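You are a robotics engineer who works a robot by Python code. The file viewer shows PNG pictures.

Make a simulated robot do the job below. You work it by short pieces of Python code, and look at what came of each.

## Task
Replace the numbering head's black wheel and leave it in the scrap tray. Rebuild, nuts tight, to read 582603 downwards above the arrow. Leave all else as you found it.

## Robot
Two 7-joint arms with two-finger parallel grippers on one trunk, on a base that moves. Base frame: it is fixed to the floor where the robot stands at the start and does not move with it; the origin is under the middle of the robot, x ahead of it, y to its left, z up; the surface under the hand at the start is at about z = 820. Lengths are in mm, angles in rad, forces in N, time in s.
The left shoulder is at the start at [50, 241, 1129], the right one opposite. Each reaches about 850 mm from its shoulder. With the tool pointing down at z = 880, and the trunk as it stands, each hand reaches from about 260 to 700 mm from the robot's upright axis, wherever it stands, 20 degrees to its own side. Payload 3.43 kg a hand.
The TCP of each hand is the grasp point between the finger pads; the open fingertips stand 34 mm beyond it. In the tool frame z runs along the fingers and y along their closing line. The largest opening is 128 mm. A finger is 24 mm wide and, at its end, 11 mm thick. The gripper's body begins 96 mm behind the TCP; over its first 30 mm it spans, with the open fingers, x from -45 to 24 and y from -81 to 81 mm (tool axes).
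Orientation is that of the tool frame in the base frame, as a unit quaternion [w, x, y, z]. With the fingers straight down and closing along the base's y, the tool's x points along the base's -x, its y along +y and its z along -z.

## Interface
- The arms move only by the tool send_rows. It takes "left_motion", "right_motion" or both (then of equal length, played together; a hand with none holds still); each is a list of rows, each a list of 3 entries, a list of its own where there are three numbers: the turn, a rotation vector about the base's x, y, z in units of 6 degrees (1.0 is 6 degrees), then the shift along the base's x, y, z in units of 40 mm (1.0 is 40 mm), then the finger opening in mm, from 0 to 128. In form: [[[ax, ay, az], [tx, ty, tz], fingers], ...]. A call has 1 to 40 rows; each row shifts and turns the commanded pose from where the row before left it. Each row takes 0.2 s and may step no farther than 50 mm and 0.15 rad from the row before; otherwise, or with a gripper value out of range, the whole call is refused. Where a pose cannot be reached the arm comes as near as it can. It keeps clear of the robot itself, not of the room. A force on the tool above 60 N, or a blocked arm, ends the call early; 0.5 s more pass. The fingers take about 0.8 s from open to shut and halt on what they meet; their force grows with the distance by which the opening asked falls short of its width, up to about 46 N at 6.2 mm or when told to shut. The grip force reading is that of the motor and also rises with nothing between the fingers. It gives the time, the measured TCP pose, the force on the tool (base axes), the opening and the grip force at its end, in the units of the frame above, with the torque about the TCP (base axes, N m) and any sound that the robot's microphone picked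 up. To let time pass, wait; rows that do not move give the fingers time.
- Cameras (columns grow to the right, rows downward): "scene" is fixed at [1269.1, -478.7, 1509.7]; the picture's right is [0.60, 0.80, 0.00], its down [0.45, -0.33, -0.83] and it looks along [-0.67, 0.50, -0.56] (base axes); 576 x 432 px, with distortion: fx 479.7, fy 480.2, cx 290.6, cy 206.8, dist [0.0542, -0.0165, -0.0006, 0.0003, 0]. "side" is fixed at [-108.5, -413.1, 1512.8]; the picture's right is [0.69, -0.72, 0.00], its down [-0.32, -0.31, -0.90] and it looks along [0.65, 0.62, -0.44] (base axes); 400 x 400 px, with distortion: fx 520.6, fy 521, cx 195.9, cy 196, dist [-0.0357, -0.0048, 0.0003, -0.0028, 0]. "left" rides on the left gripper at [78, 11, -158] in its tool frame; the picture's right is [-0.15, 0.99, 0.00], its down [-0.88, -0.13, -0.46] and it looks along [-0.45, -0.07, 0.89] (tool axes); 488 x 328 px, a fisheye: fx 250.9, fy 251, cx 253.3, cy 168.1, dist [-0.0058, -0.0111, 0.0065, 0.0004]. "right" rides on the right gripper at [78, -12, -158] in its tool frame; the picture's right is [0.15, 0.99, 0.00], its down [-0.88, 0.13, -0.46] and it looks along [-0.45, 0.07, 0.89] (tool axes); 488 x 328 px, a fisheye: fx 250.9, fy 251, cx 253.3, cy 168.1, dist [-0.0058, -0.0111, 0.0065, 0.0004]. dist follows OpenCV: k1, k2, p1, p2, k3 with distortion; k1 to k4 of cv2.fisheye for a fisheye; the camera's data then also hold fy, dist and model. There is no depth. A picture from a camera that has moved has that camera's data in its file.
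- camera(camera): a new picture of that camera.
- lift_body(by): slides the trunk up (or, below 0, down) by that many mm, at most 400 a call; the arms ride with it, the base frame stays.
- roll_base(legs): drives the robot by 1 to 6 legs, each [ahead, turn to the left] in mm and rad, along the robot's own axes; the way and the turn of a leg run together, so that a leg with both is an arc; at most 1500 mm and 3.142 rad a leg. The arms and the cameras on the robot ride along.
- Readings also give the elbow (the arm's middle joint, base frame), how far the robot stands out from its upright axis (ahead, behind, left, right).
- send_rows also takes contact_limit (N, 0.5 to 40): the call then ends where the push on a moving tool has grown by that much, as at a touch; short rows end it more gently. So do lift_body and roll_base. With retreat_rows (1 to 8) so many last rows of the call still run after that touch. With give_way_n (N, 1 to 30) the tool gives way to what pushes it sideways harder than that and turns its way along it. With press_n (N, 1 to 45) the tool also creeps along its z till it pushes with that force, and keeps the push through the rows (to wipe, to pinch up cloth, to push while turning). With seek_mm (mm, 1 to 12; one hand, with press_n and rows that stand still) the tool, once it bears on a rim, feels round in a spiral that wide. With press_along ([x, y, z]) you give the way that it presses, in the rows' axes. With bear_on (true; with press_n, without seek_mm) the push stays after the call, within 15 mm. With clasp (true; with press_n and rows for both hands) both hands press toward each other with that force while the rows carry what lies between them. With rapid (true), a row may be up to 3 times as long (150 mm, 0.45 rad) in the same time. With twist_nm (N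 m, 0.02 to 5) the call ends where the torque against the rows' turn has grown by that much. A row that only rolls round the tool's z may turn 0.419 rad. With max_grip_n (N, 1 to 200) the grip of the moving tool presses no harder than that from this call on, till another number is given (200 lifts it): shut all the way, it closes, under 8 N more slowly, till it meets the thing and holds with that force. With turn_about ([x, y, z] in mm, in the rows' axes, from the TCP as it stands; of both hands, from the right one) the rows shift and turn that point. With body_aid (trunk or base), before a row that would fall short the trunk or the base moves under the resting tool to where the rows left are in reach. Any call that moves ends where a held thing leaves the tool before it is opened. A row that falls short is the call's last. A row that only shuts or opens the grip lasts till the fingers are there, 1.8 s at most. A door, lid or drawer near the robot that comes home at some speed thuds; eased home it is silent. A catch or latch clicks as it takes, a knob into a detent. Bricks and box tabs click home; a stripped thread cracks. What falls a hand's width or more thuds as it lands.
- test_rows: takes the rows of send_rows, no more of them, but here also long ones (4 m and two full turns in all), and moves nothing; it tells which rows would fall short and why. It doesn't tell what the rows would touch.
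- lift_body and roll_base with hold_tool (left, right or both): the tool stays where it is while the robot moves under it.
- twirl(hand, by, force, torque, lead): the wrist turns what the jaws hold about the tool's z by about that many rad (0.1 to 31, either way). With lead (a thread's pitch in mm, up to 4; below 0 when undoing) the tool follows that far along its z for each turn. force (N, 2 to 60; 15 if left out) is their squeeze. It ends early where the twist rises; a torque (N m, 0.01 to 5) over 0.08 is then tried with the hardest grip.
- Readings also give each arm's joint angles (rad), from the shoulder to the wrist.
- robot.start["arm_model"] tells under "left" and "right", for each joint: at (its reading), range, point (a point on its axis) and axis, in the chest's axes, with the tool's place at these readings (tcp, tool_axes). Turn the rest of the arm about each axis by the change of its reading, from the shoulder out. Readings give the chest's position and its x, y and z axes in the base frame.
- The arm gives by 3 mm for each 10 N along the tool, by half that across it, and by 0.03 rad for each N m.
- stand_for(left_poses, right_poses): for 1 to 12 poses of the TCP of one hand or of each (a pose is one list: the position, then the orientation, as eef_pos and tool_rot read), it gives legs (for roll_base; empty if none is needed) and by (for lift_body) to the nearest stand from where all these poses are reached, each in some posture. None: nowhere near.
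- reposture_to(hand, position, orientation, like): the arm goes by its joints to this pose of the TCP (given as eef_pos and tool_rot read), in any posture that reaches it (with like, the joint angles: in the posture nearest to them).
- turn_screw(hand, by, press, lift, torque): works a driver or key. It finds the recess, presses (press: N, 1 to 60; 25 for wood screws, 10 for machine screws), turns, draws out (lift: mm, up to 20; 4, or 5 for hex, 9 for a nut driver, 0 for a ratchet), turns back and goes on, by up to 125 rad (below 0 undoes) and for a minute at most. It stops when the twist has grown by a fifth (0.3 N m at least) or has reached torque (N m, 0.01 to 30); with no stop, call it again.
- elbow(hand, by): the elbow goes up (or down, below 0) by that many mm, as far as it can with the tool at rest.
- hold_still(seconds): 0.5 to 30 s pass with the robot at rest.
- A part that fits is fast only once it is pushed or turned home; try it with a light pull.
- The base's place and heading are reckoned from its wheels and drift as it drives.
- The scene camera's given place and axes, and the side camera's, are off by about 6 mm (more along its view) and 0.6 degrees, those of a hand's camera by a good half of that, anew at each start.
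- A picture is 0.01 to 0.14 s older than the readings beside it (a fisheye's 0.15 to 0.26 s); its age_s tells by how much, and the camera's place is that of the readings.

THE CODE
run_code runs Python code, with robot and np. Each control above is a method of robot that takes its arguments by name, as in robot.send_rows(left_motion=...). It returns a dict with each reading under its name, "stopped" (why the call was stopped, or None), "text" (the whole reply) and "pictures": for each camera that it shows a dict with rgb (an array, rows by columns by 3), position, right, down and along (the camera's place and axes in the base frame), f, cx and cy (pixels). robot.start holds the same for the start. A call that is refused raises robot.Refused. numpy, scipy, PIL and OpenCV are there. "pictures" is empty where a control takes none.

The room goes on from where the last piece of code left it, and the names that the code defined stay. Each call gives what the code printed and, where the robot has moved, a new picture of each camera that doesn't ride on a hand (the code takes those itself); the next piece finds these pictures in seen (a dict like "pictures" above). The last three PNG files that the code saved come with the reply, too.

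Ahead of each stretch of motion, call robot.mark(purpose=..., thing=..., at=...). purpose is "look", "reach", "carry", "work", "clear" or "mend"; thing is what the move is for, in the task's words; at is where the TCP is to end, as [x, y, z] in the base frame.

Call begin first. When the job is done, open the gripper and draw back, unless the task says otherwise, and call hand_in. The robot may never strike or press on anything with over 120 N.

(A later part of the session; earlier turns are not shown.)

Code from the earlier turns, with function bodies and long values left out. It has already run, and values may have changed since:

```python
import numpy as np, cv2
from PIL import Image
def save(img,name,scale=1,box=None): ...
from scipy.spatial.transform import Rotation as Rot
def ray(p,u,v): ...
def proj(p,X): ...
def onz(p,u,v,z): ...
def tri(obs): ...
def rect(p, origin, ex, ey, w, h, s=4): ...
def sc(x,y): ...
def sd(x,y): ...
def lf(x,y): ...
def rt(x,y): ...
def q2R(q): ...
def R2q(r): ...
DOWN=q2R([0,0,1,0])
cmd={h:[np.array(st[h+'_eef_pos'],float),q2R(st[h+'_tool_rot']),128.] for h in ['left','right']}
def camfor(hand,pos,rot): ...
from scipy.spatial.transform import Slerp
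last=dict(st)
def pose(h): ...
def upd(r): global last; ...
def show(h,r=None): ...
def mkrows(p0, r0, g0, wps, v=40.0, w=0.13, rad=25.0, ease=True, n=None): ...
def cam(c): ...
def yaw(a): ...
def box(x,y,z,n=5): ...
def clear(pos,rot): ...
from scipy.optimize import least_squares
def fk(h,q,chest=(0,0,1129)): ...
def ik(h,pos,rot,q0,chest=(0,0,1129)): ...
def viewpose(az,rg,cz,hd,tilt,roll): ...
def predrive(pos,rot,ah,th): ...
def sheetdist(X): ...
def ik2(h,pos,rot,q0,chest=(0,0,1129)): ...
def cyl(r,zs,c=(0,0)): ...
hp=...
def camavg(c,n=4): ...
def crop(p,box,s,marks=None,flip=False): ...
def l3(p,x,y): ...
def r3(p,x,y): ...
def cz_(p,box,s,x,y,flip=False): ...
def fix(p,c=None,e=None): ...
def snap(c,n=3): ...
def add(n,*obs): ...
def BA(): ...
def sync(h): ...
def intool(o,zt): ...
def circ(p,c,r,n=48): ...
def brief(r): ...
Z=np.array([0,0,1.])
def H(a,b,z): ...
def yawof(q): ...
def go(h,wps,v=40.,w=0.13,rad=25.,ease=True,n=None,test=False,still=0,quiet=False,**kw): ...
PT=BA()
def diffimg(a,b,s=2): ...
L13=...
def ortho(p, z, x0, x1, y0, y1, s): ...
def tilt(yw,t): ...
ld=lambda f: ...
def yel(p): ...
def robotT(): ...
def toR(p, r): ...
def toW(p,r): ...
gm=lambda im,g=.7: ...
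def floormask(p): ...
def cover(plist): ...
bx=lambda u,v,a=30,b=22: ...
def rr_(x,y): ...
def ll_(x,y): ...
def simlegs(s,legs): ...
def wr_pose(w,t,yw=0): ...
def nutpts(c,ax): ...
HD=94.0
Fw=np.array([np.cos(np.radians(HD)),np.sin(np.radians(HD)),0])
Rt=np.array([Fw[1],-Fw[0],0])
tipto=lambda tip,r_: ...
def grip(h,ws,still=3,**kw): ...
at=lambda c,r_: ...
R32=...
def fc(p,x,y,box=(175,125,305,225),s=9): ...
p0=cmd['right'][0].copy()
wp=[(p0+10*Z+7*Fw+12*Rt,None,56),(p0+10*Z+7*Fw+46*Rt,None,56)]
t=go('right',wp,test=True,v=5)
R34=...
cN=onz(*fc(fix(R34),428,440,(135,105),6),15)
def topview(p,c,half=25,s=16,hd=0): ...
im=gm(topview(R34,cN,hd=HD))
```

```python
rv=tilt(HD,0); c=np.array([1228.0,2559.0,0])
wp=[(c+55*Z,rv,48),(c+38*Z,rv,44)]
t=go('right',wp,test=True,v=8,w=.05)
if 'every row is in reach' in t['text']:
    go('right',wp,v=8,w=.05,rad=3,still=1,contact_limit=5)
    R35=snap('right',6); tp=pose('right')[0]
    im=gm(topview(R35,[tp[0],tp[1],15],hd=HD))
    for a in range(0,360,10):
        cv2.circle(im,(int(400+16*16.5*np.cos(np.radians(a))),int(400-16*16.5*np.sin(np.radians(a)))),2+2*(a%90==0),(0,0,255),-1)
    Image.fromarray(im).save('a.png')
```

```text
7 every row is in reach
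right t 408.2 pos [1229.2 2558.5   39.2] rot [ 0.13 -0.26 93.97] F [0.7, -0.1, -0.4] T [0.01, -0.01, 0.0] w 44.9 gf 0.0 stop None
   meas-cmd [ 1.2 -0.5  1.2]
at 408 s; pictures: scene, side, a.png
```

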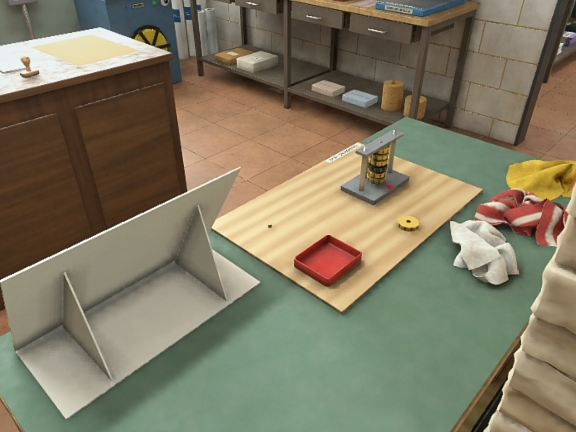

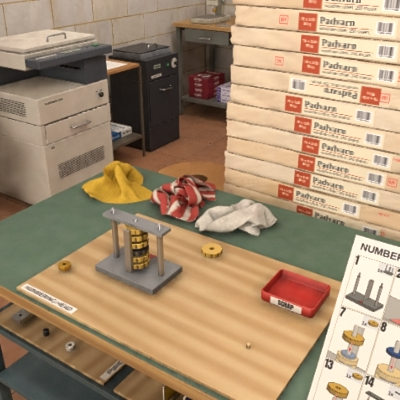

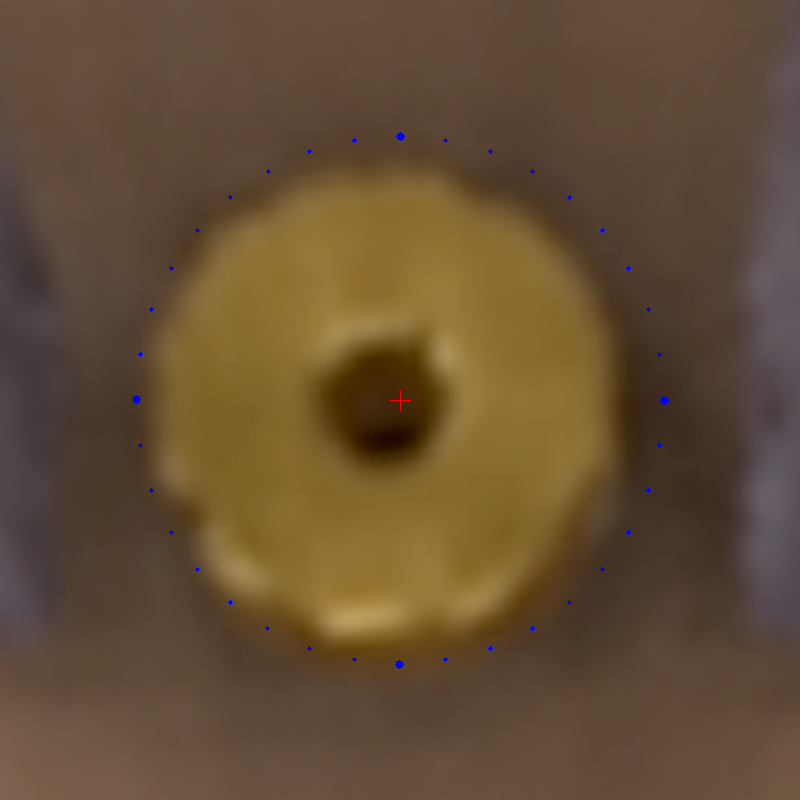

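```python
go('right',[(cmd['right'][0]-1.5*Z-0.7*Rt,None,40)],n=1,quiet=True)
grip('right',[36,32.5,29,25],still=4)
R36=snap('right',4)
go('right',[(cmd['right'][0]+25*Z,None,None)],v=8,still=2)
R37=snap('right',4)
Image.fromarray(np.hstack([cv2.resize(gm(p['rgb'])[::-1,::-1][135:215,195:275],None,fx=10,fy=10,interpolation=cv2.INTER_CUBIC) for p in (R36,R37)])).save('a.png')
```

```text
right t 411.3 pos [1228.5 2558.4   36.9] rot [ 0.26 -0.13 93.97] F [0.2, 1.1, -0.8] T [-0.01, -0.02, 0.01] w 28.5 gf 25.0 stop None
right t 412.8 pos [1228.3 2557.5   60.4] rot [ 0.26 -0.13 93.97] F [0.0, -0.6, -0.4] T [0.01, -0.01, -0.04] w 28.5 gf 24.8 stop None
   meas-cmd [ 1.   -1.45 -1.1 ]
at 413 s; pictures: scene, side, a.png
```

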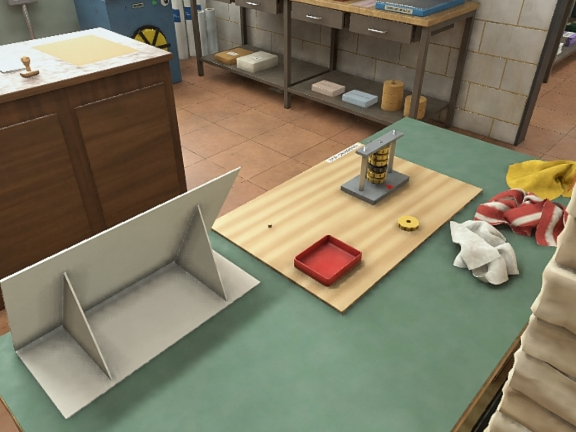

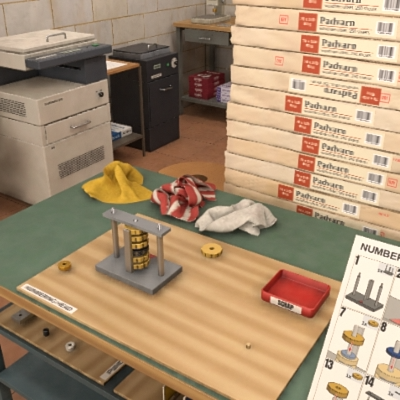

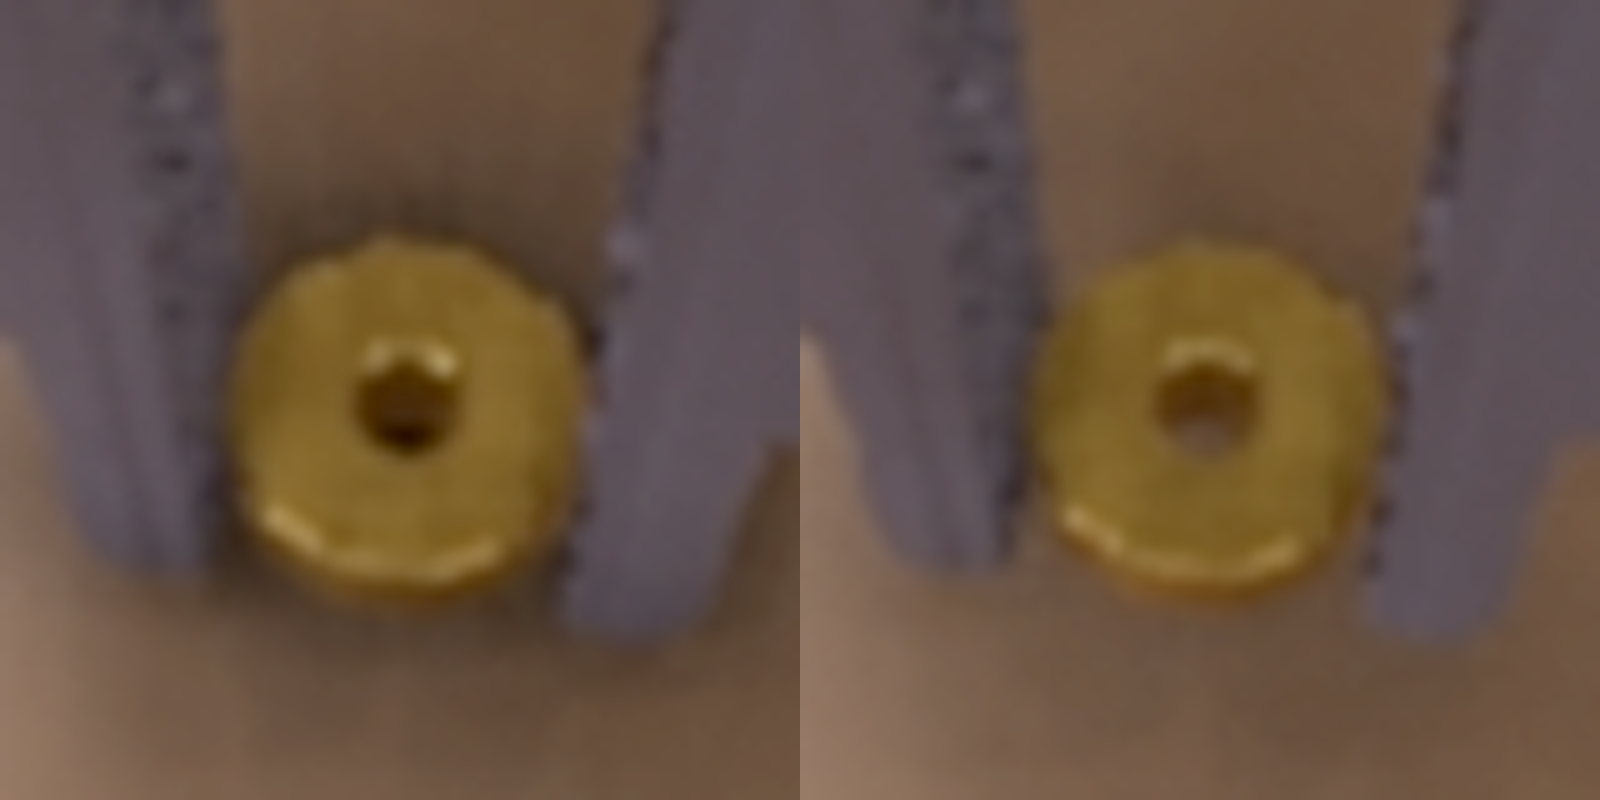

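```python
robot.mark(purpose='mend',thing='right nut (carry back to the board)',at=[500,200,870])
r=upd(robot.lift_body(by=float(1127-last['chest position'][2]))); print(r['stopped'],last['right_grip_width'],last['chest position'])
if not r['stopped']:
    r=upd(robot.roll_base(legs=[[-700,0]])); print(r['stopped'],last['robot x, y, heading'],last['right_grip_width'],last['right_finger_force'])
for h in ['left','right']: sync(h)
print(last['right_joint angles'],last['left_joint angles'],toR(*pose('right'))[0])
def Wp(p,r_,g=None): 
    a,b=toW(p,r_); return (a,b,g)
wpR=[Wp([330,-400,560],tilt(0,15)),Wp([400,-330,850],tilt(10,10)),Wp([400,-200,1040],tilt(30,0))]
go('right',wpR,test=True,rad=150,v=35)
wpL=[Wp([430,444,1134],DOWN,60)]
go('left',wpL,test=True)
```

```text
None 28.5 [869.8, 2370.8, 1125.7]
None [922.7, 1678.7, 1.636] 28.5 24.8
[0.009, 0.668, -1.133, 0.951, -2.426, 0.433, -2.587] [-0.105, 1.052, 0.223, 1.899, 1.765, -0.944, -1.969] [ 161.19 -371.57  358.48]
25 every row is in reach
19 every row is in reach
at 421 s; pictures: scene, side
```

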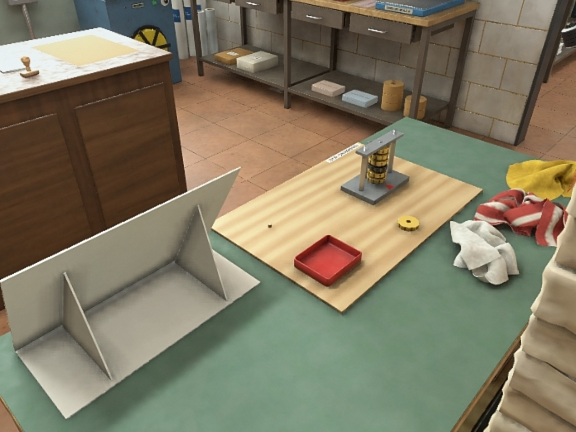

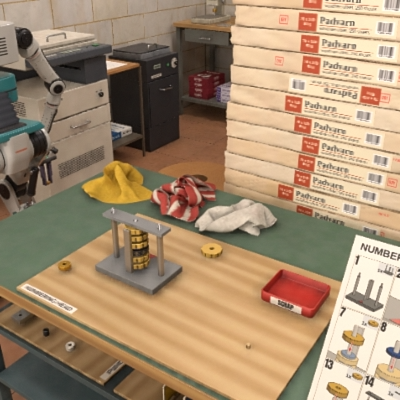

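```python
r=upd(robot.roll_base(legs=[[0,1.58],[450,0]])); print(r['stopped'],last['robot x, y, heading'],last['right_grip_width'])
for h in ['left','right']: sync(h)
wpR=[Wp([330,-400,560],tilt(0,15)),Wp([400,-330,850],tilt(10,10)),Wp([400,-200,1060],tilt(30,0))]
wpL=[Wp([430,444,1134],DOWN,60)]
rowsR,*eR=mkrows(*cmd['right'],wpR,rad=150,n=26); rowsL,*eL=mkrows(*cmd['left'],wpL,n=26)
t=robot.test_rows(left_motion=rowsL,right_motion=rowsR);print(t['text'],set(x[2] for x in rowsR))
if 'every row is in reach' in t['text'] and not r['stopped']:
    r=upd(robot.send_rows(left_motion=rowsL,right_motion=rowsR)); cmd['right']=eR;cmd['left']=eL; show('right');show('left')
    print(last['stands out'],last['right_joint angles'],last['left_joint angles'],toR(last['right_elbow'],DOWN)[0],toR(last['left_elbow'],DOWN)[0])
    L38=snap('left',3);R38=snap('right',3)
    save(L38['rgb'],'a.png',3); save(R38['rgb'],'b.png',2)
```

```text
None [484.5, 1666.8, -3.133] 28.5
every row is in reach {25.0}
right t 433.0 pos [  81.3 1862.8 1057.8] rot [   0.16   -0.31 -149.73] F [-0.1, 0.4, -0.3] T [-0.02, -0.05, 0.0] w 28.5 gf 24.9 stop None
left t 433.0 pos [  56.2 1219.4 1133.3] rot [  -0.18    0.   -179.54] F [-0.5, 0.1, -0.2] T [0.04, 0.01, 0.01] w 59.6 gf 0.0 stop None
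[474.0, 280.0, 548.0, 517.0] [1.782, 0.796, -1.272, 1.887, -1.271, 1.943, -2.491] [-0.365, 2.234, 0.548, 1.393, 2.166, -1.747, 0.182] [ 274.32 -450.26 1180.3 ] [ 138.17  479.89 1306.38]
at 433 s; pictures: scene, side, a.png, b.png
```

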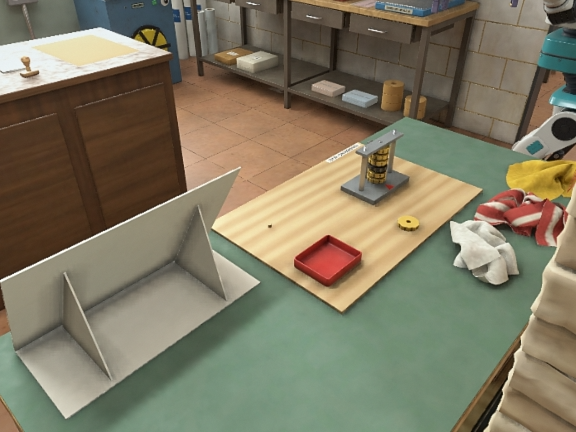

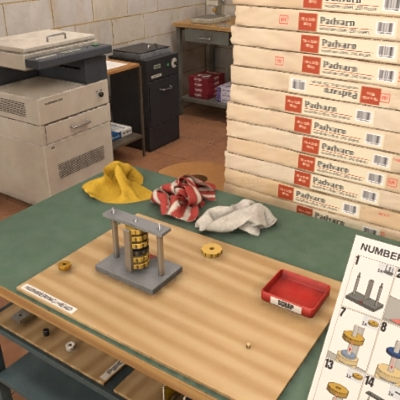

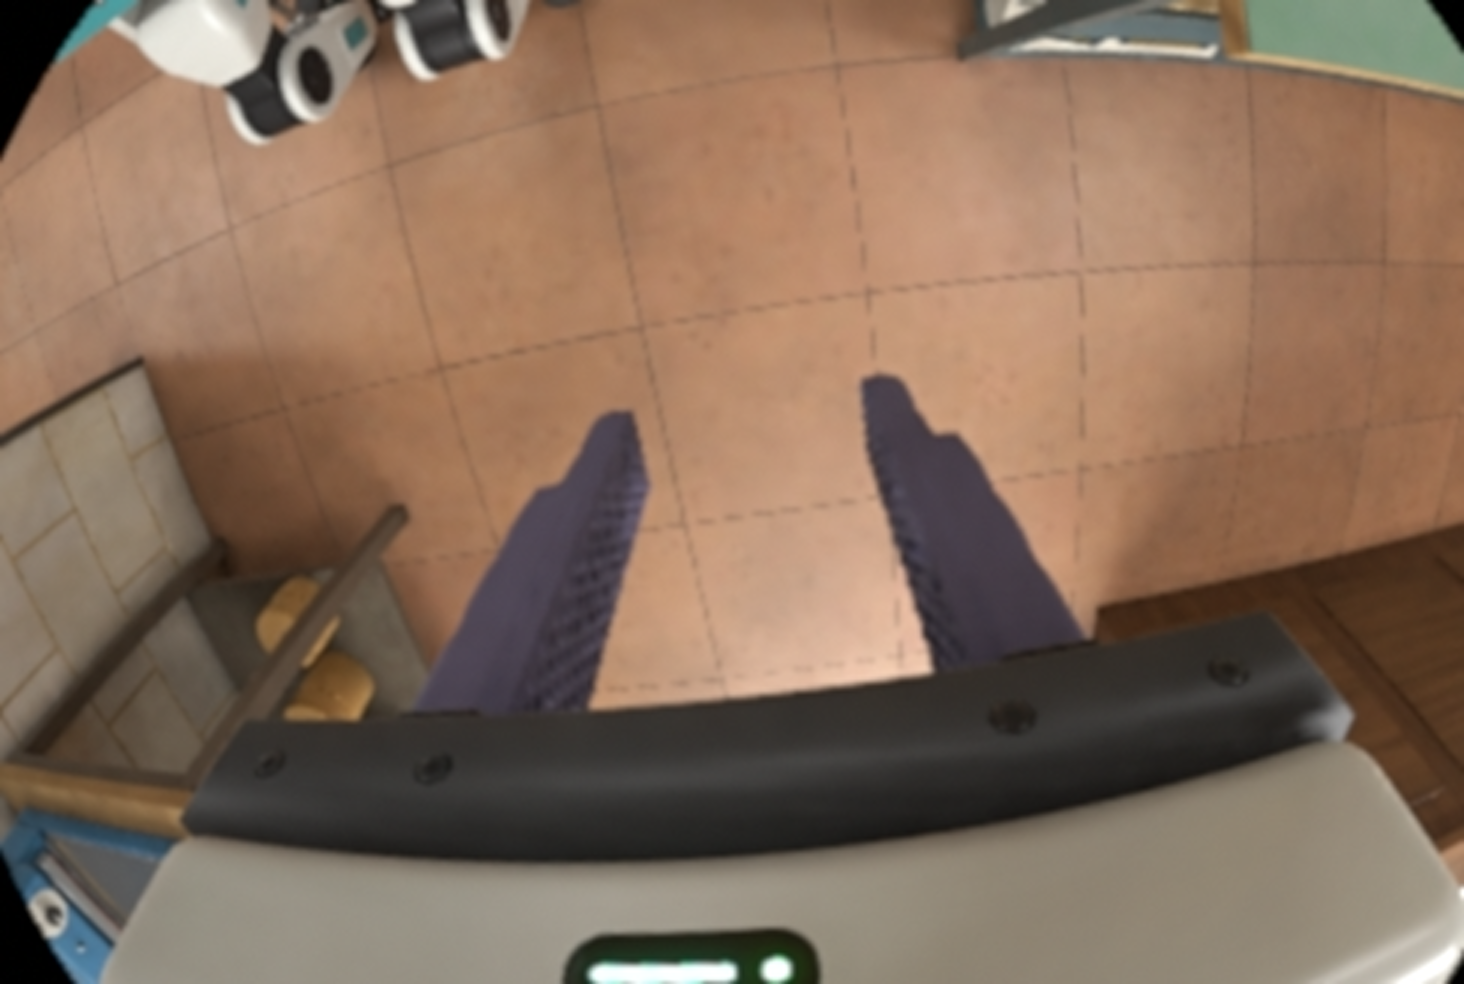

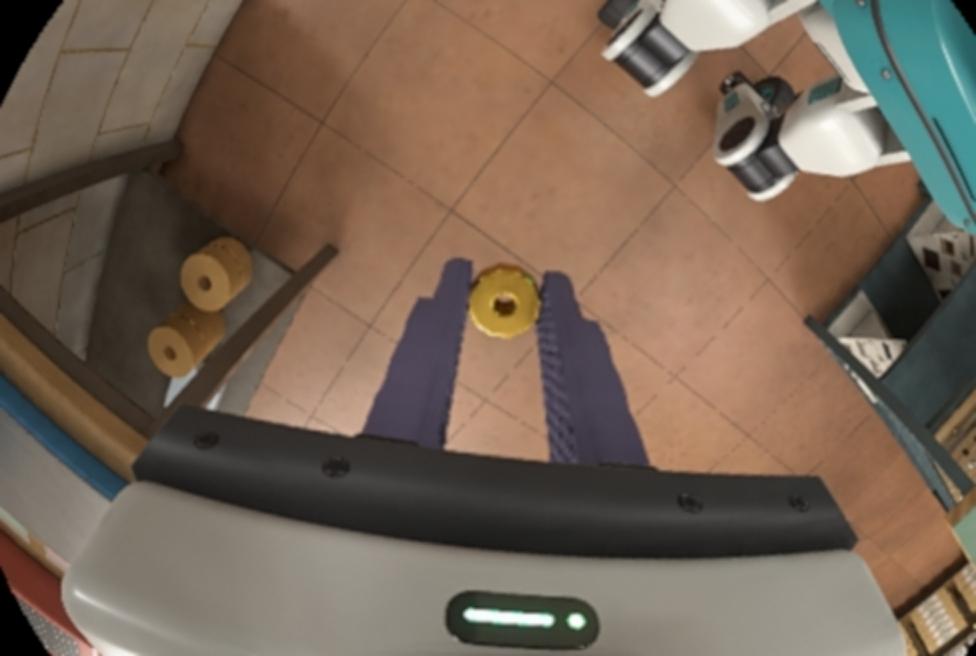

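```python
f=fix(L38)
od=np.array([onz(*l3(f,1224,57),820),onz(*l3(f,1098,606),0),onz(*l3(f,403,510),0),onz(*l3(f,141,360),0)])[:,:2]
tr_=np.array([onz(*l3(fix(L13),1280,414),820),[-801,386,0],[-568,1905,0],[-212,2569,0]])[:,:2]
print(od,tr_); e2=onz(*l3(f,1460,98),820)[:2]-od[0]; e3=onz(*l3(f,1460,523),0)[:2]-od[1]; print(np.degrees(np.arctan2(e2[1],e2[0])),np.degrees(np.arctan2(e3[1],e3[0])))
def rigid(a,b):
    ca,cb=a.mean(0),b.mean(0); Hh=(a-ca).T@(b-cb); th=np.arctan2(Hh[0,1]-Hh[1,0],Hh[0,0]+Hh[1,1]); M=np.array([[np.cos(th),-np.sin(th)],[np.sin(th),np.cos(th)]])
    return th,M,cb-M@ca
th,M,tt=rigid(od[:3],tr_[:3]); print(np.degrees(th),(od@M.T+tt-tr_))
s0=np.array(last['robot x, y, heading']); s_true=np.r_[M@s0[:2]+tt,s0[2]+th]; print(s_true,np.degrees(s_true[2]))
U=np.array([np.cos(np.radians(9.7)),np.sin(np.radians(9.7))]);Wd=np.array([-U[1],U[0]])
print('u,w',s_true[:2]@U,s_true[:2]@Wd,'corner',tr_@U,tr_@Wd)
goal=np.r_[-170*U+500*Wd,np.radians(279.7-360)]
sol=least_squares(lambda v:(simlegs(s_true,[[v[0],0],[500*v[1],v[1]],[v[2],0]])-goal)*[1,1,500],[200,1.57,600]).x
legs=[[float(sol[0]),0],[float(500*sol[1]),float(sol[1])],[float(sol[2]),0]];print(legs)
dm=[]
for i in range(3):
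    for fr in np.linspace(0,1,8):
        s=simlegs(s_true,legs[:i]+[[legs[i][0]*fr,legs[i][1]*fr]]); c,sn=np.cos(s[2]),np.sin(s[2])
        P_=np.array([[440,-280],[274,-520]])@np.array([[c,sn],[-sn,c]])+s[:2]
        dm.append([np.linalg.norm(P_-tr_[2],axis=1).min(),np.linalg.norm(s[:2]-tr_[0])])
print(np.min(dm,0))
```

```text
[[ 187.15  885.63]
 [-887.88  572.53]
 [-440.52 2038.35]
 [  31.38 2648.23]] [[ 229.97  819.69]
 [-801.    386.  ]
 [-568.   1905.  ]
 [-212.   2569.  ]]
-89.03993732381319 -88.80920045120287
7.6983570033925925 [[ -9.7   15.89]
 [ -2.13  -4.71]
 [ 11.84 -11.18]
 [ 41.79  -7.57]]
[ 409.8  1649.47   -3.  ] -171.80932021109433
u,w 681.8558184293194 1556.8448253778595 corner [ 364.79 -724.51 -238.91  223.88] [ 769.22  515.44 1973.47 2567.99]
[[338.8035848229129, 0], [798.5694669726942, 1.5971389339453883], [565.9422361340357, 0]]
[102.84 535.46]
at 433 s; pictures: none, as the robot has not moved
```

```python
r=upd(robot.roll_base(legs=[[330,0],[795,1.59],[566,0]])); print(r['stopped'],last['robot x, y, heading'],last['right_grip_width'])
for h in ['left','right']: sync(h)
L39=snap('left',3); save(L39['rgb'],'a.png',3)
```

```text
None [-349.2, 589.9, -1.595] 28.5
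at 442 s; pictures: scene, side, a.png
```

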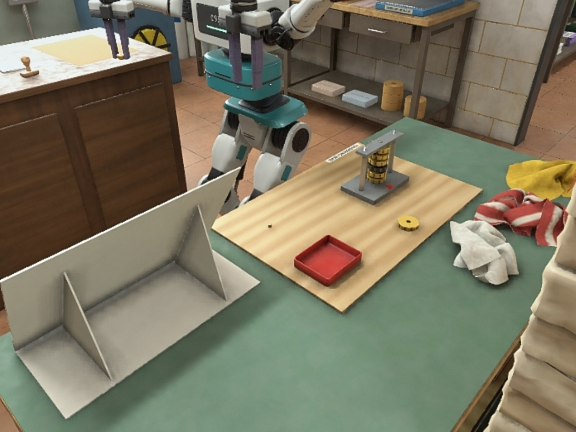

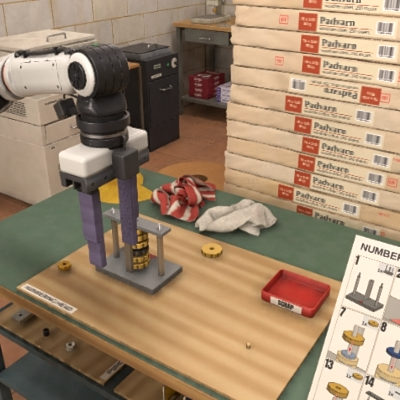

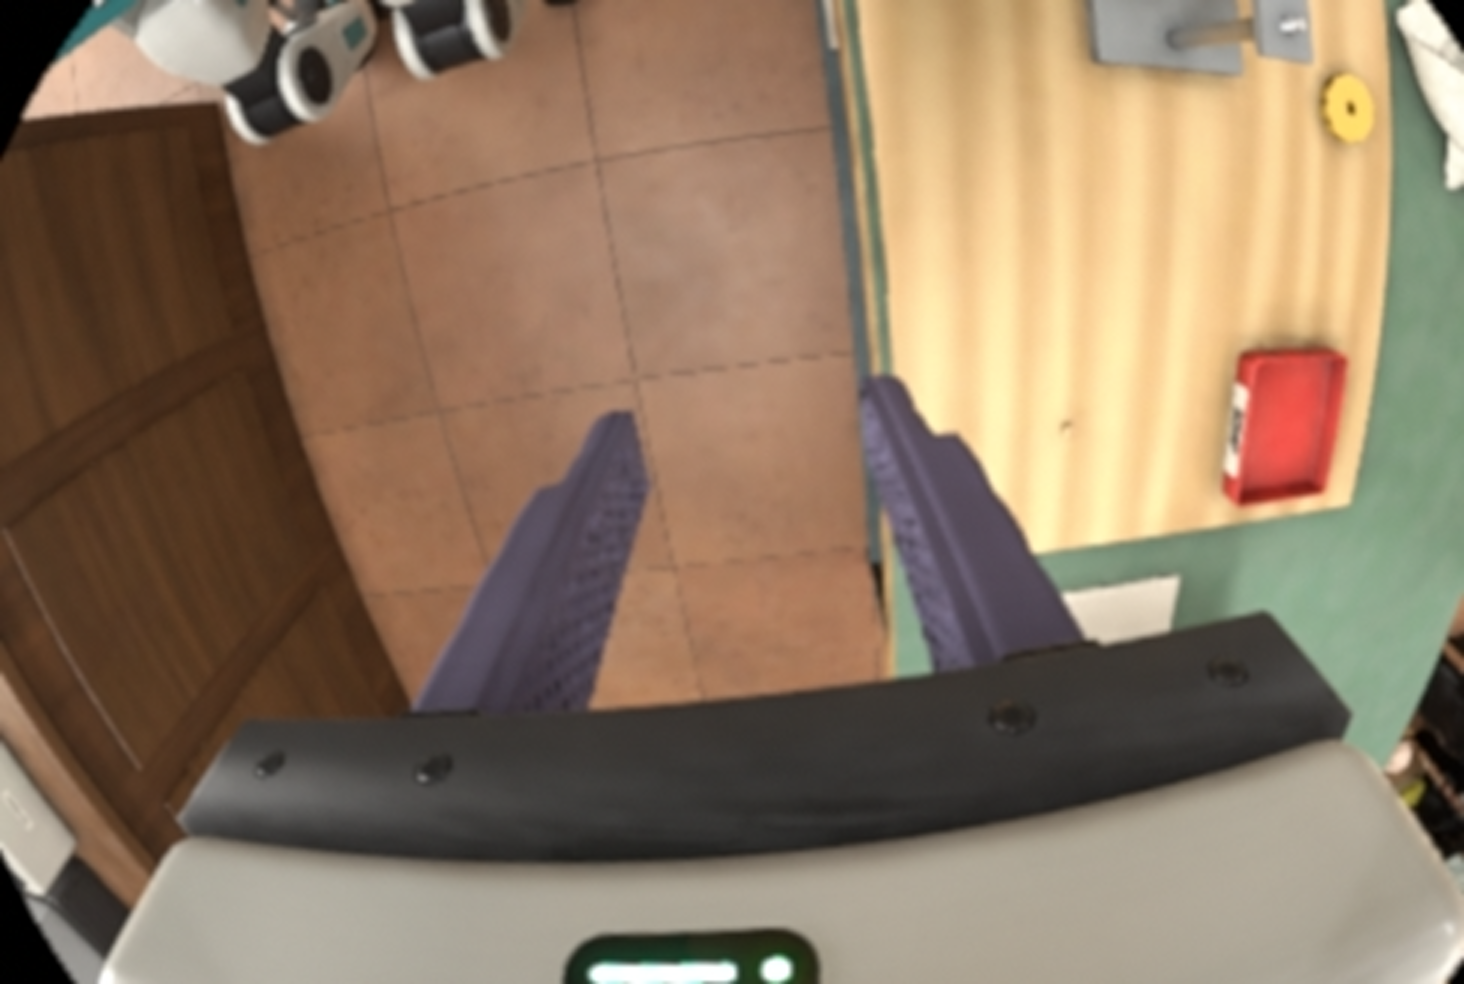

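```python
f=fix(L39)
od=np.array([onz(*l3(f,1095,62),842.5),onz(*l3(f,1351,106),836.6),onz(*l3(f,1350,505),827.5),onz(*l3(f,1066,426),833)])[:,:2]
tr_=np.array([PT['baseRR'],PT['spare'],PT['boardFR'],[497,38,0]])[:,:2]
th,M,tt=rigid(od,tr_); print(np.degrees(th),(od@M.T+tt-tr_))
s0=np.array(last['robot x, y, heading']); s_true=np.r_[M@s0[:2]+tt,s0[2]+th]; print(s_true,np.degrees(s_true[2]))
goal=np.array([98,9,0.169])
sol=least_squares(lambda v:(simlegs(s_true,[[v[0],0],[150*v[1],v[1]],[v[2],0]])-goal)*[1,1,500],[300,1.57,100]).x
legs=[[float(sol[0]),0],[float(150*sol[1]),float(sol[1])],[float(sol[2]),0]];print(legs)
wpR=[Wp([380,20,1060],tilt(40,0))]
t=go('right',wpR,test=True,v=35)
if 'every row is in reach' in t['text']:
    go('right',wpR,v=35)
    el=toR(last['right_elbow'],DOWN)[0]; print(el)
    dm=[]
    for i in range(3):
        for fr in np.linspace(0,1,10):
            s=simlegs(s_true,legs[:i]+[[legs[i][0]*fr,legs[i][1]*fr]]); Rz=Rot.from_euler('z',s[2]); o=np.r_[s[:2],0]
            hl=Rz.apply(np.array([430,444,1134])+DOWN.apply(np.vstack([hp,[[0,41,34],[0,-41,34]]])))+o; hr=Rz.apply(np.array([380,20,1060])+tilt(40,0).apply(hp))+o
            dm.append([sheetdist(hl),sheetdist(hr),sheetdist((Rz.apply(el)+o)[None])])
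    print(np.min(dm,0))
```

```text
11.893256070527572 [[-3.08 -1.61]
 [ 2.25  1.17]
 [ 2.4  -1.67]
 [-1.57  2.11]]
[-235.55  465.97   -1.39] -79.49351225283873
[[358.75439426156095, 0], [233.46352841797363, 1.5564235227864909], [96.79310860870787, 0]]
8 every row is in reach
right t 444.2 pos [-336.6  212.  1056.9] rot [  0.12   0.   -51.59] F [-0.8, 0.4, -0.7] T [0.0, -0.03, -0.01] w 28.5 gf 24.9 stop None
   meas-cmd [ 1.38 -1.05  0.88]
[ 335.44 -270.42 1244.4 ]
[112.13 163.17 214.92]
at 444 s; pictures: scene, side
```

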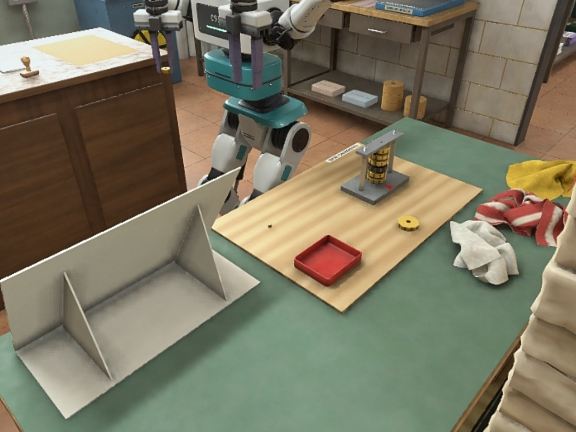

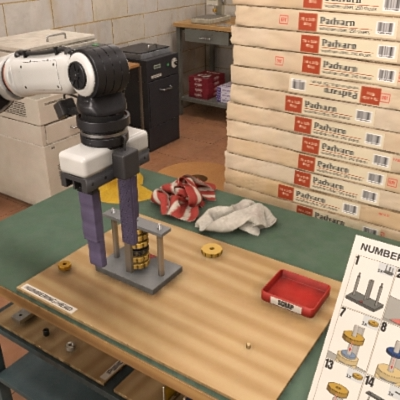

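```python
r=upd(robot.roll_base(legs=[[359,0],[232,1.548],[92,0]])); print(r['stopped'],last['robot x, y, heading'],last['right_grip_width'],last['chest position'])
for h in ['left','right']: sync(h)
L40=snap('left',4);R40=snap('right',4); save(L40['rgb'],'a.png',3); save(R40['rgb'],'b.png',3)
```

```text
None [-129.6, 82.5, -0.09] 28.5 [-128.2, 81.0, 1124.9]
at 451 s; pictures: scene, side, a.png, b.png
```

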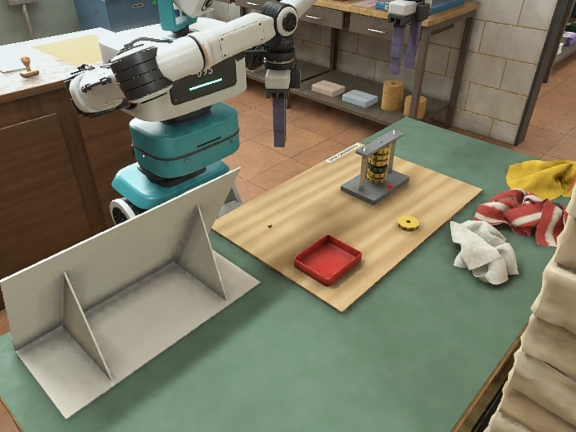

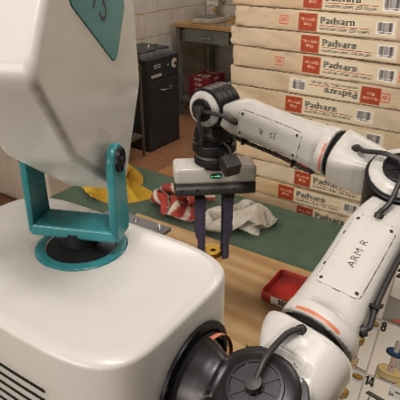

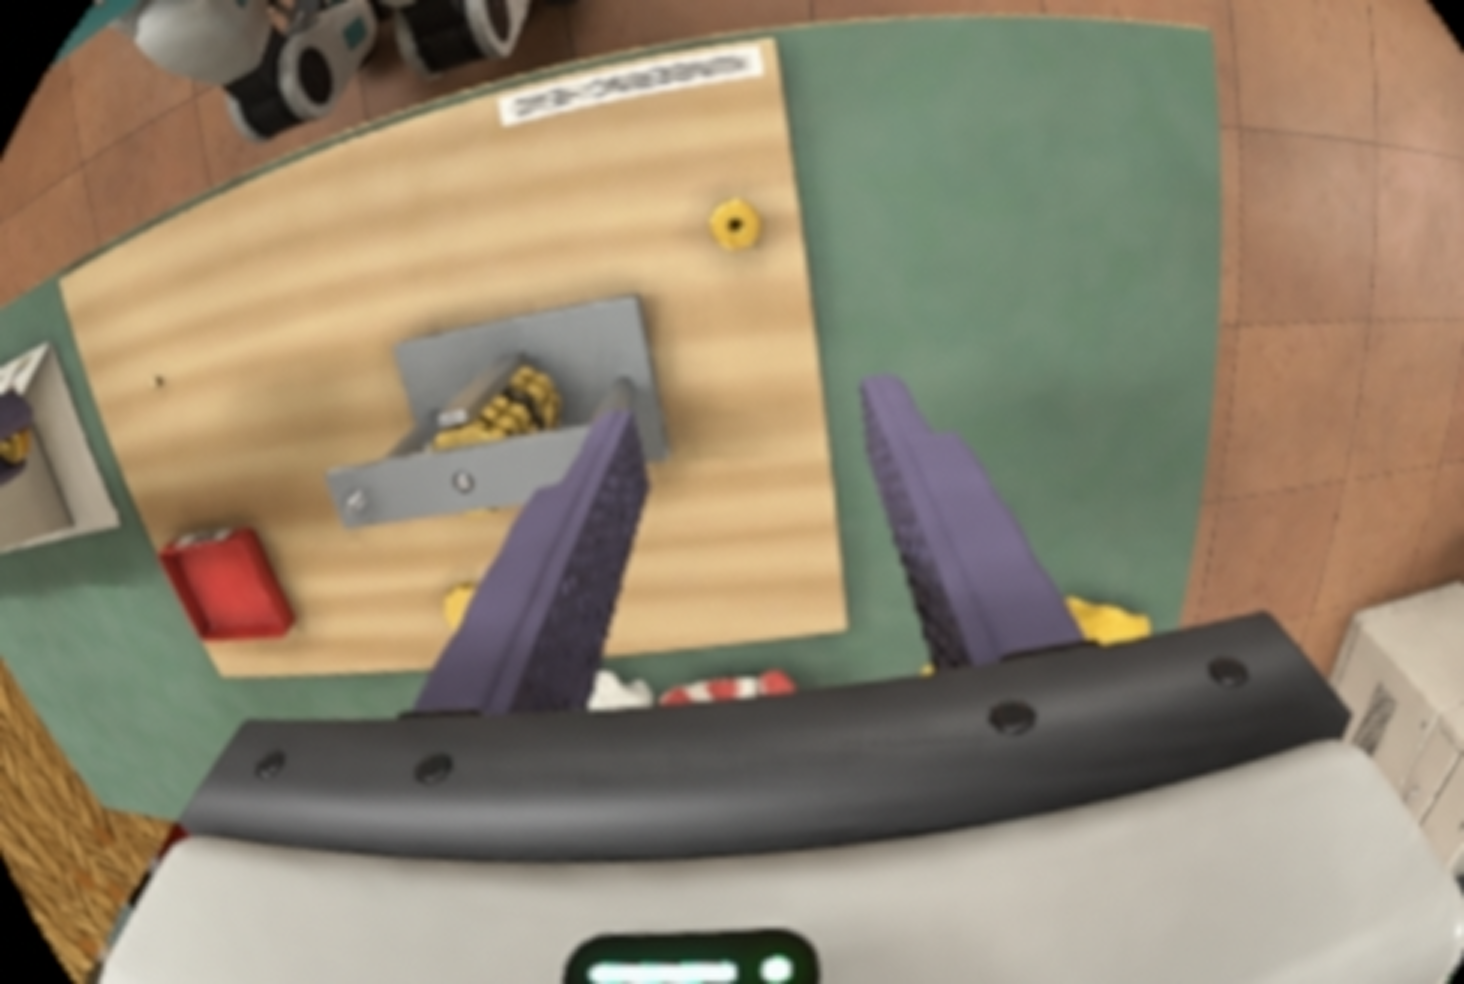

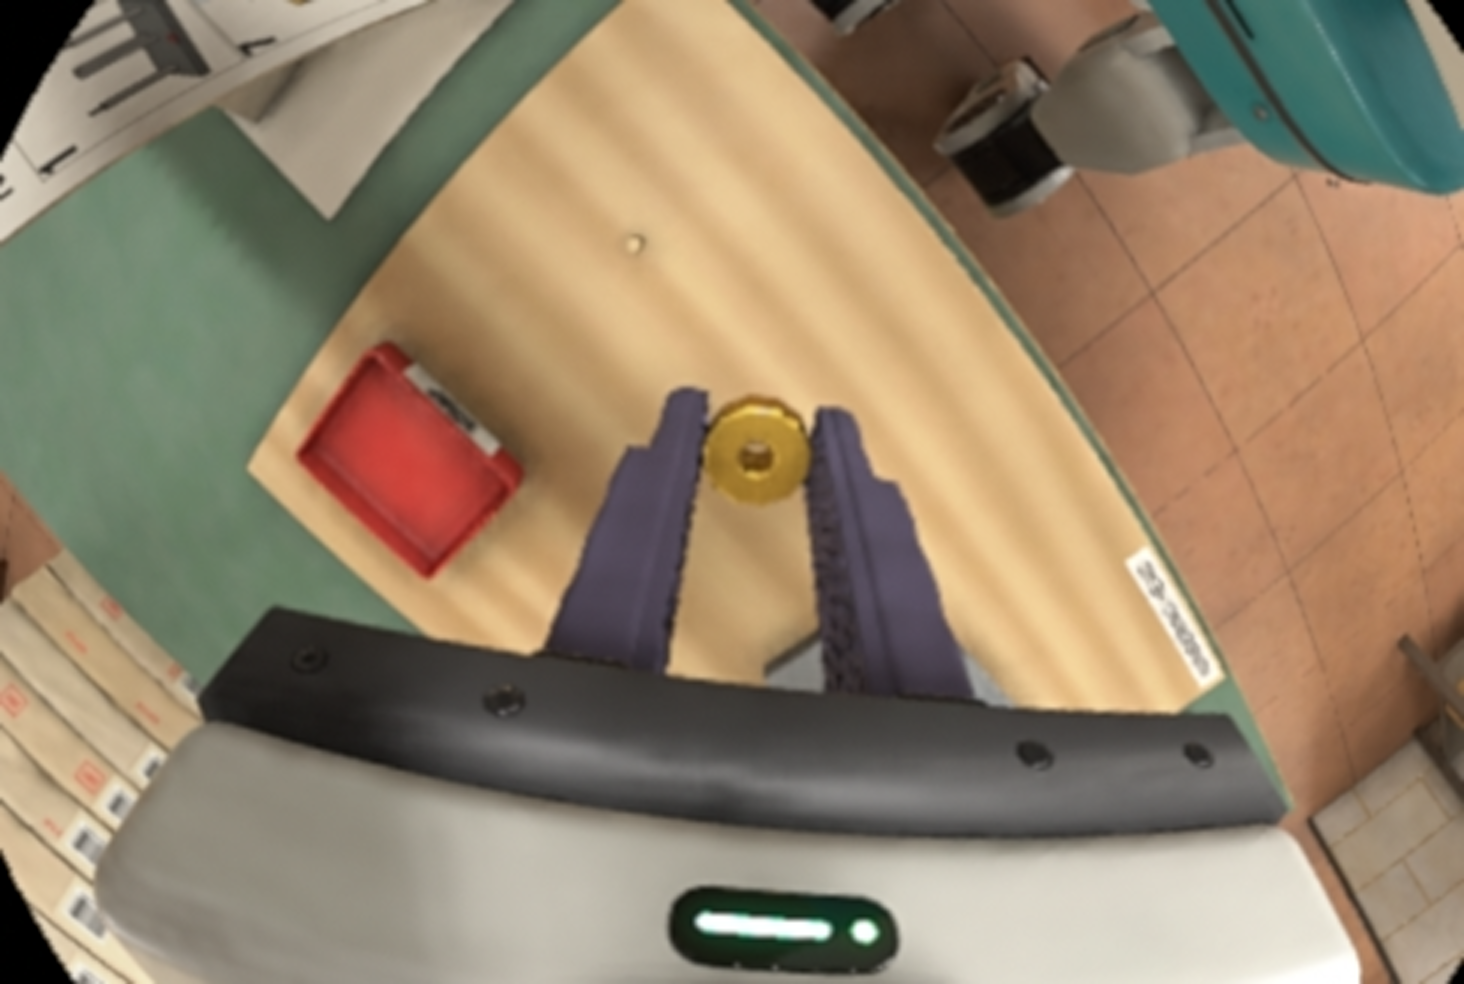

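```python
f=fix(L40)
ft=[('baseRR',395,346),('baseRL',637,296),('shaft',463,482),('boardRL',775,39),('boardFL',848,628),('plateRR',326,475)]
od=np.array([onz(*l3(f,x,y),PT[n][2]) for n,x,y in ft]+[onz(*l3(f,735,224),841.5),onz(*l3(fix(R40),247,467),827.5)])[:,:2]
tr_=np.array([PT[n] for n,_,_ in ft]+[[404.8,509.2,0],PT['boardFR']])[:,:2]
TH,TM,Tt=rigid(tr_,od); print(np.degrees(TH),(tr_@TM.T+Tt-od))
def T(p): p=np.array(p,float); return np.r_[TM@p[:2]+Tt,p[2]]
def Tinv(X): X=np.atleast_2d(X); return np.c_[(X[:,:2]-Tt)@TM,X[:,2]]
def sheetd(X): return sheetdist(Tinv(X))
Otrue=np.array([518.4,377.2,0]); O3=T(Otrue); HY=9.45+np.degrees(TH)
A=np.array([np.cos(np.radians(HY)),np.sin(np.radians(HY)),0]);B=np.array([-A[1],A[0],0])
def toH(p): d=np.array(p)-O3; return np.array([d@A,d@B,d[2]])
print(O3,HY,Tinv(np.array(last['chest position'])),toH(pose('right')[0]),toH(pose('left')[0]))
NRp=H(-10,-200,0)
robot.mark(purpose='mend',thing='right nut (set it on the board)',at=(NRp+864*Z).tolist())
wp=[(NRp+990*Z,yaw(HY+40),None),(NRp+872*Z,None,None)]
t=go('right',wp,test=True,v=30)
if 'every row is in reach' in t['text']:
    r=go('right',wp,v=30,rad=60)
    if not r['stopped']:
        go('right',[(NRp+856*Z,None,None)],v=2,ease=False,contact_limit=3)
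        R41=snap('right',3); save(R41['rgb'],'a.png',2)
```

```text
-15.53971876416338 [[-1.28 -0.94]
 [ 0.45  0.61]
 [-0.59  0.85]
 [-1.09  2.3 ]
 [ 2.97 -1.52]
 [-1.87 -0.52]
 [-1.58  0.66]
 [ 2.98 -1.45]]
[381.08 321.63   0.  ] -6.089718764163381 [[  92.2     8.93 1124.9 ]] [ -99.8  -269.03 1057.3 ] [ -57.53  153.94 1134.7 ]
10 every row is in reach
right t 453.7 pos [349.8 124.7 870. ] rot [ 0.12  0.   33.94] F [-1.1, -0.4, -1.1] T [-0.01, 0.0, 0.0] w 28.5 gf 25.2 stop None
   meas-cmd [-0.12  0.89 -2.  ]
right t 455.3 pos [349.9 123.6 865.5] rot [ 0.12  0.   33.94] F [0.1, -0.5, 0.4] T [-0.01, 0.0, -0.01] w 28.5 gf 25.6 stop stopped in row 6 (right hand): the force on the tool changed by as much as was asked; the commanded pose now lies on the row's line, as far along as the tool got
   meas-cmd [-0.02 -0.21  0.03]
at 455 s; pictures: scene, side, a.png
```

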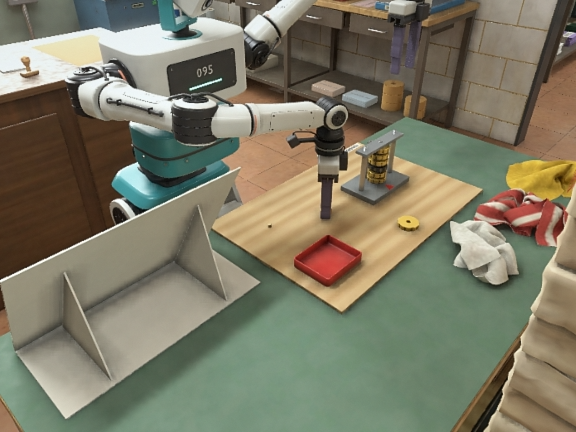

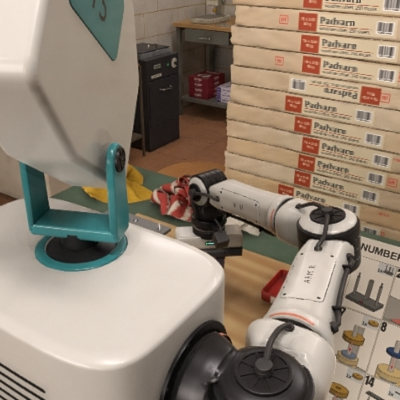

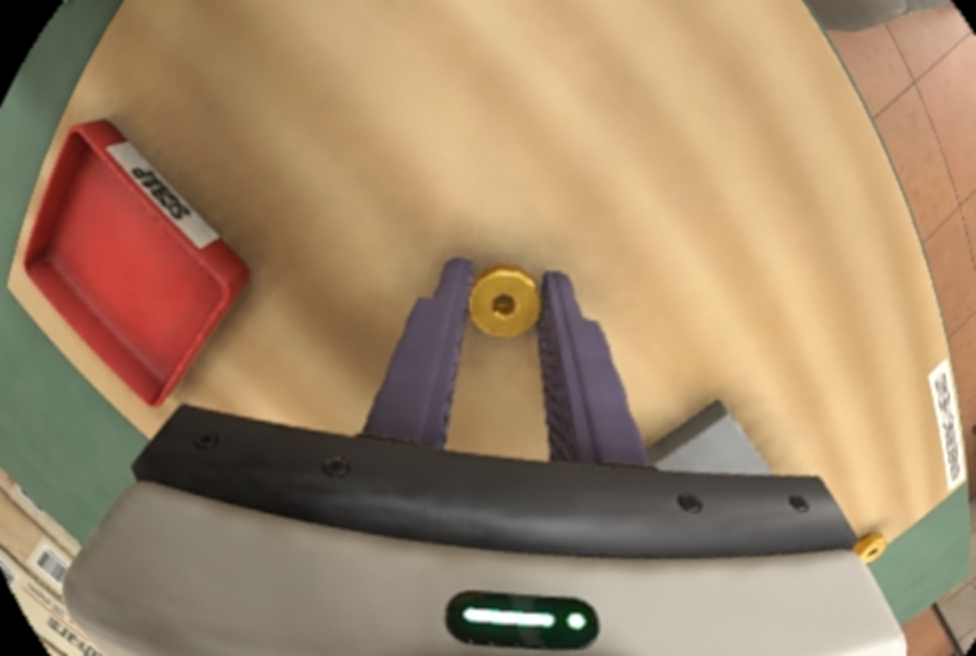

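```python
NRpark=cmd['right'][0].copy(); BZ=828.8
print('elbow',last['right_elbow'],sheetd(np.array(last['right_elbow'])))
robot.mark(purpose='clear',thing='right nut',at=(NRp+900*Z).tolist())
grip('right',[33,40,46],still=1)
O=Otrue[:2]
pvT,rvT=viewpose(-130,205,925,28,32,-25); pv=T(pvT); rv=Rot.from_euler('z',TH)*rvT
print(toH(pv),toH(pv+rv.apply([78,-12,-158])))
wp=[(NRp+905*Z,None,46),(H(-125,-130,925),Slerp([0,1],Rot.concatenate([cmd['right'][1],rv]))([.6])[0],20),(pv,rv,0)]
def pathcheck(h,wp,**k):
    rows,_,_,_=mkrows(*cmd[h],wp,**k); p,q=cmd[h][0].copy(),cmd[h][1]; out=[]
    for rw in rows:
        p=p+np.array(rw[1])*40;q=Rot.from_rotvec(np.array(rw[0])*6,degrees=True)*q; out.append((p.copy(),q))
    return out
for p,q in pathcheck('right',wp,rad=40):
    X=p+q.apply(hp); d=X-O3; a=d@A;b=d@B
    print(toH(p).round(),np.hypot(np.maximum(np.abs(a)-25,0),np.maximum(np.abs(b)-85,0)).min().round(),X[:,2].min().round())
go('right',wp,test=True,rad=40)
```

```text
elbow [209.3, -140.8, 1134.1] 129.61185692183108
right t 457.1 pos [348.9 125.7 865.8] rot [ 0.12  0.   33.94] F [0.1, 0.2, -0.8] T [0.01, 0.01, 0.01] w 46.2 gf 0.1 stop None
[-134.85   39.83  896.92] [-155.77 -133.27  925.  ]
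[ -10. -200.  882.] 24.0 848.0
[ -14. -198.  904.] 25.0 869.0
[ -30. -188.  908.] 44.0 873.0
[ -47. -177.  911.] 60.0 876.0
[ -64. -167.  914.] 68.0 878.0
[ -81. -157.  917.] 67.0 880.0
[ -98. -146.  920.] 64.0 883.0
[-114. -134.  923.] 65.0 885.0
[-124. -112.  922.] 66.0 884.0
[-128.  -78.  916.] 68.0 879.0
[-130.  -42.  910.] 62.0 874.0
[-132.   -6.  904.] 64.0 868.0
[-134.   23.  900.] 60.0 864.0
[-135.   40.  897.] 59.0 862.0
14 every row is in reach
at 457 s; pictures: scene, side
```

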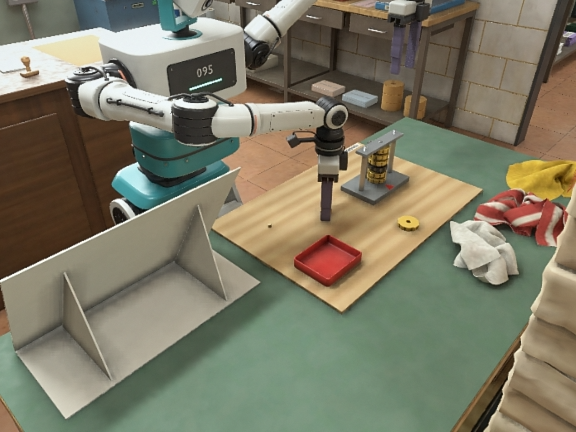

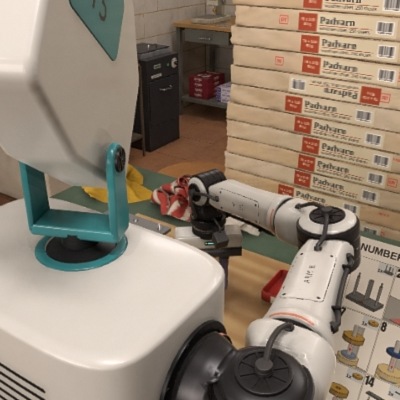

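```python
robot.mark(purpose='look',thing='digits on the wheels',at=pv.tolist())
go('right',wp,rad=40,still=1)
print(last['right_joint angles'],last['right_elbow'],sheetd(np.array(last['right_elbow'])))
R42=snap('right',12)
save(np.ascontiguousarray(R42['rgb'][::-1,::-1]),'a.png',3)
def sideview(p,z0=838,z1=1000,half=45,s=7,c=None):
    f=fix(p); c=O3 if c is None else c; d=(c-f['position'])*[1,1,0]; d/=np.linalg.norm(d); rt_=np.array([d[1],-d[0],0])
    return rect(f,c*[1,1,0]-half*rt_-20*d+z1*Z,rt_,-Z,2*half,z1-z0,s)
Image.fromarray(sideview(R42,s=8,z1=975)).save('b.png')
```

```text
right t 460.4 pos [250.4 376.6 896.4] rot [ 20.32 -60.17  79.32] F [0.2, -0.1, 0.2] T [0.01, 0.01, 0.01] w 0.0 gf 35.8 stop None
   meas-cmd [-0.81  1.06 -0.52]
[1.491, -0.276, -1.838, 1.578, -2.641, 0.705, -2.309] [196.8, -93.5, 1097.0] 133.08499254999853
at 460 s; pictures: scene, side, a.png, b.png
```

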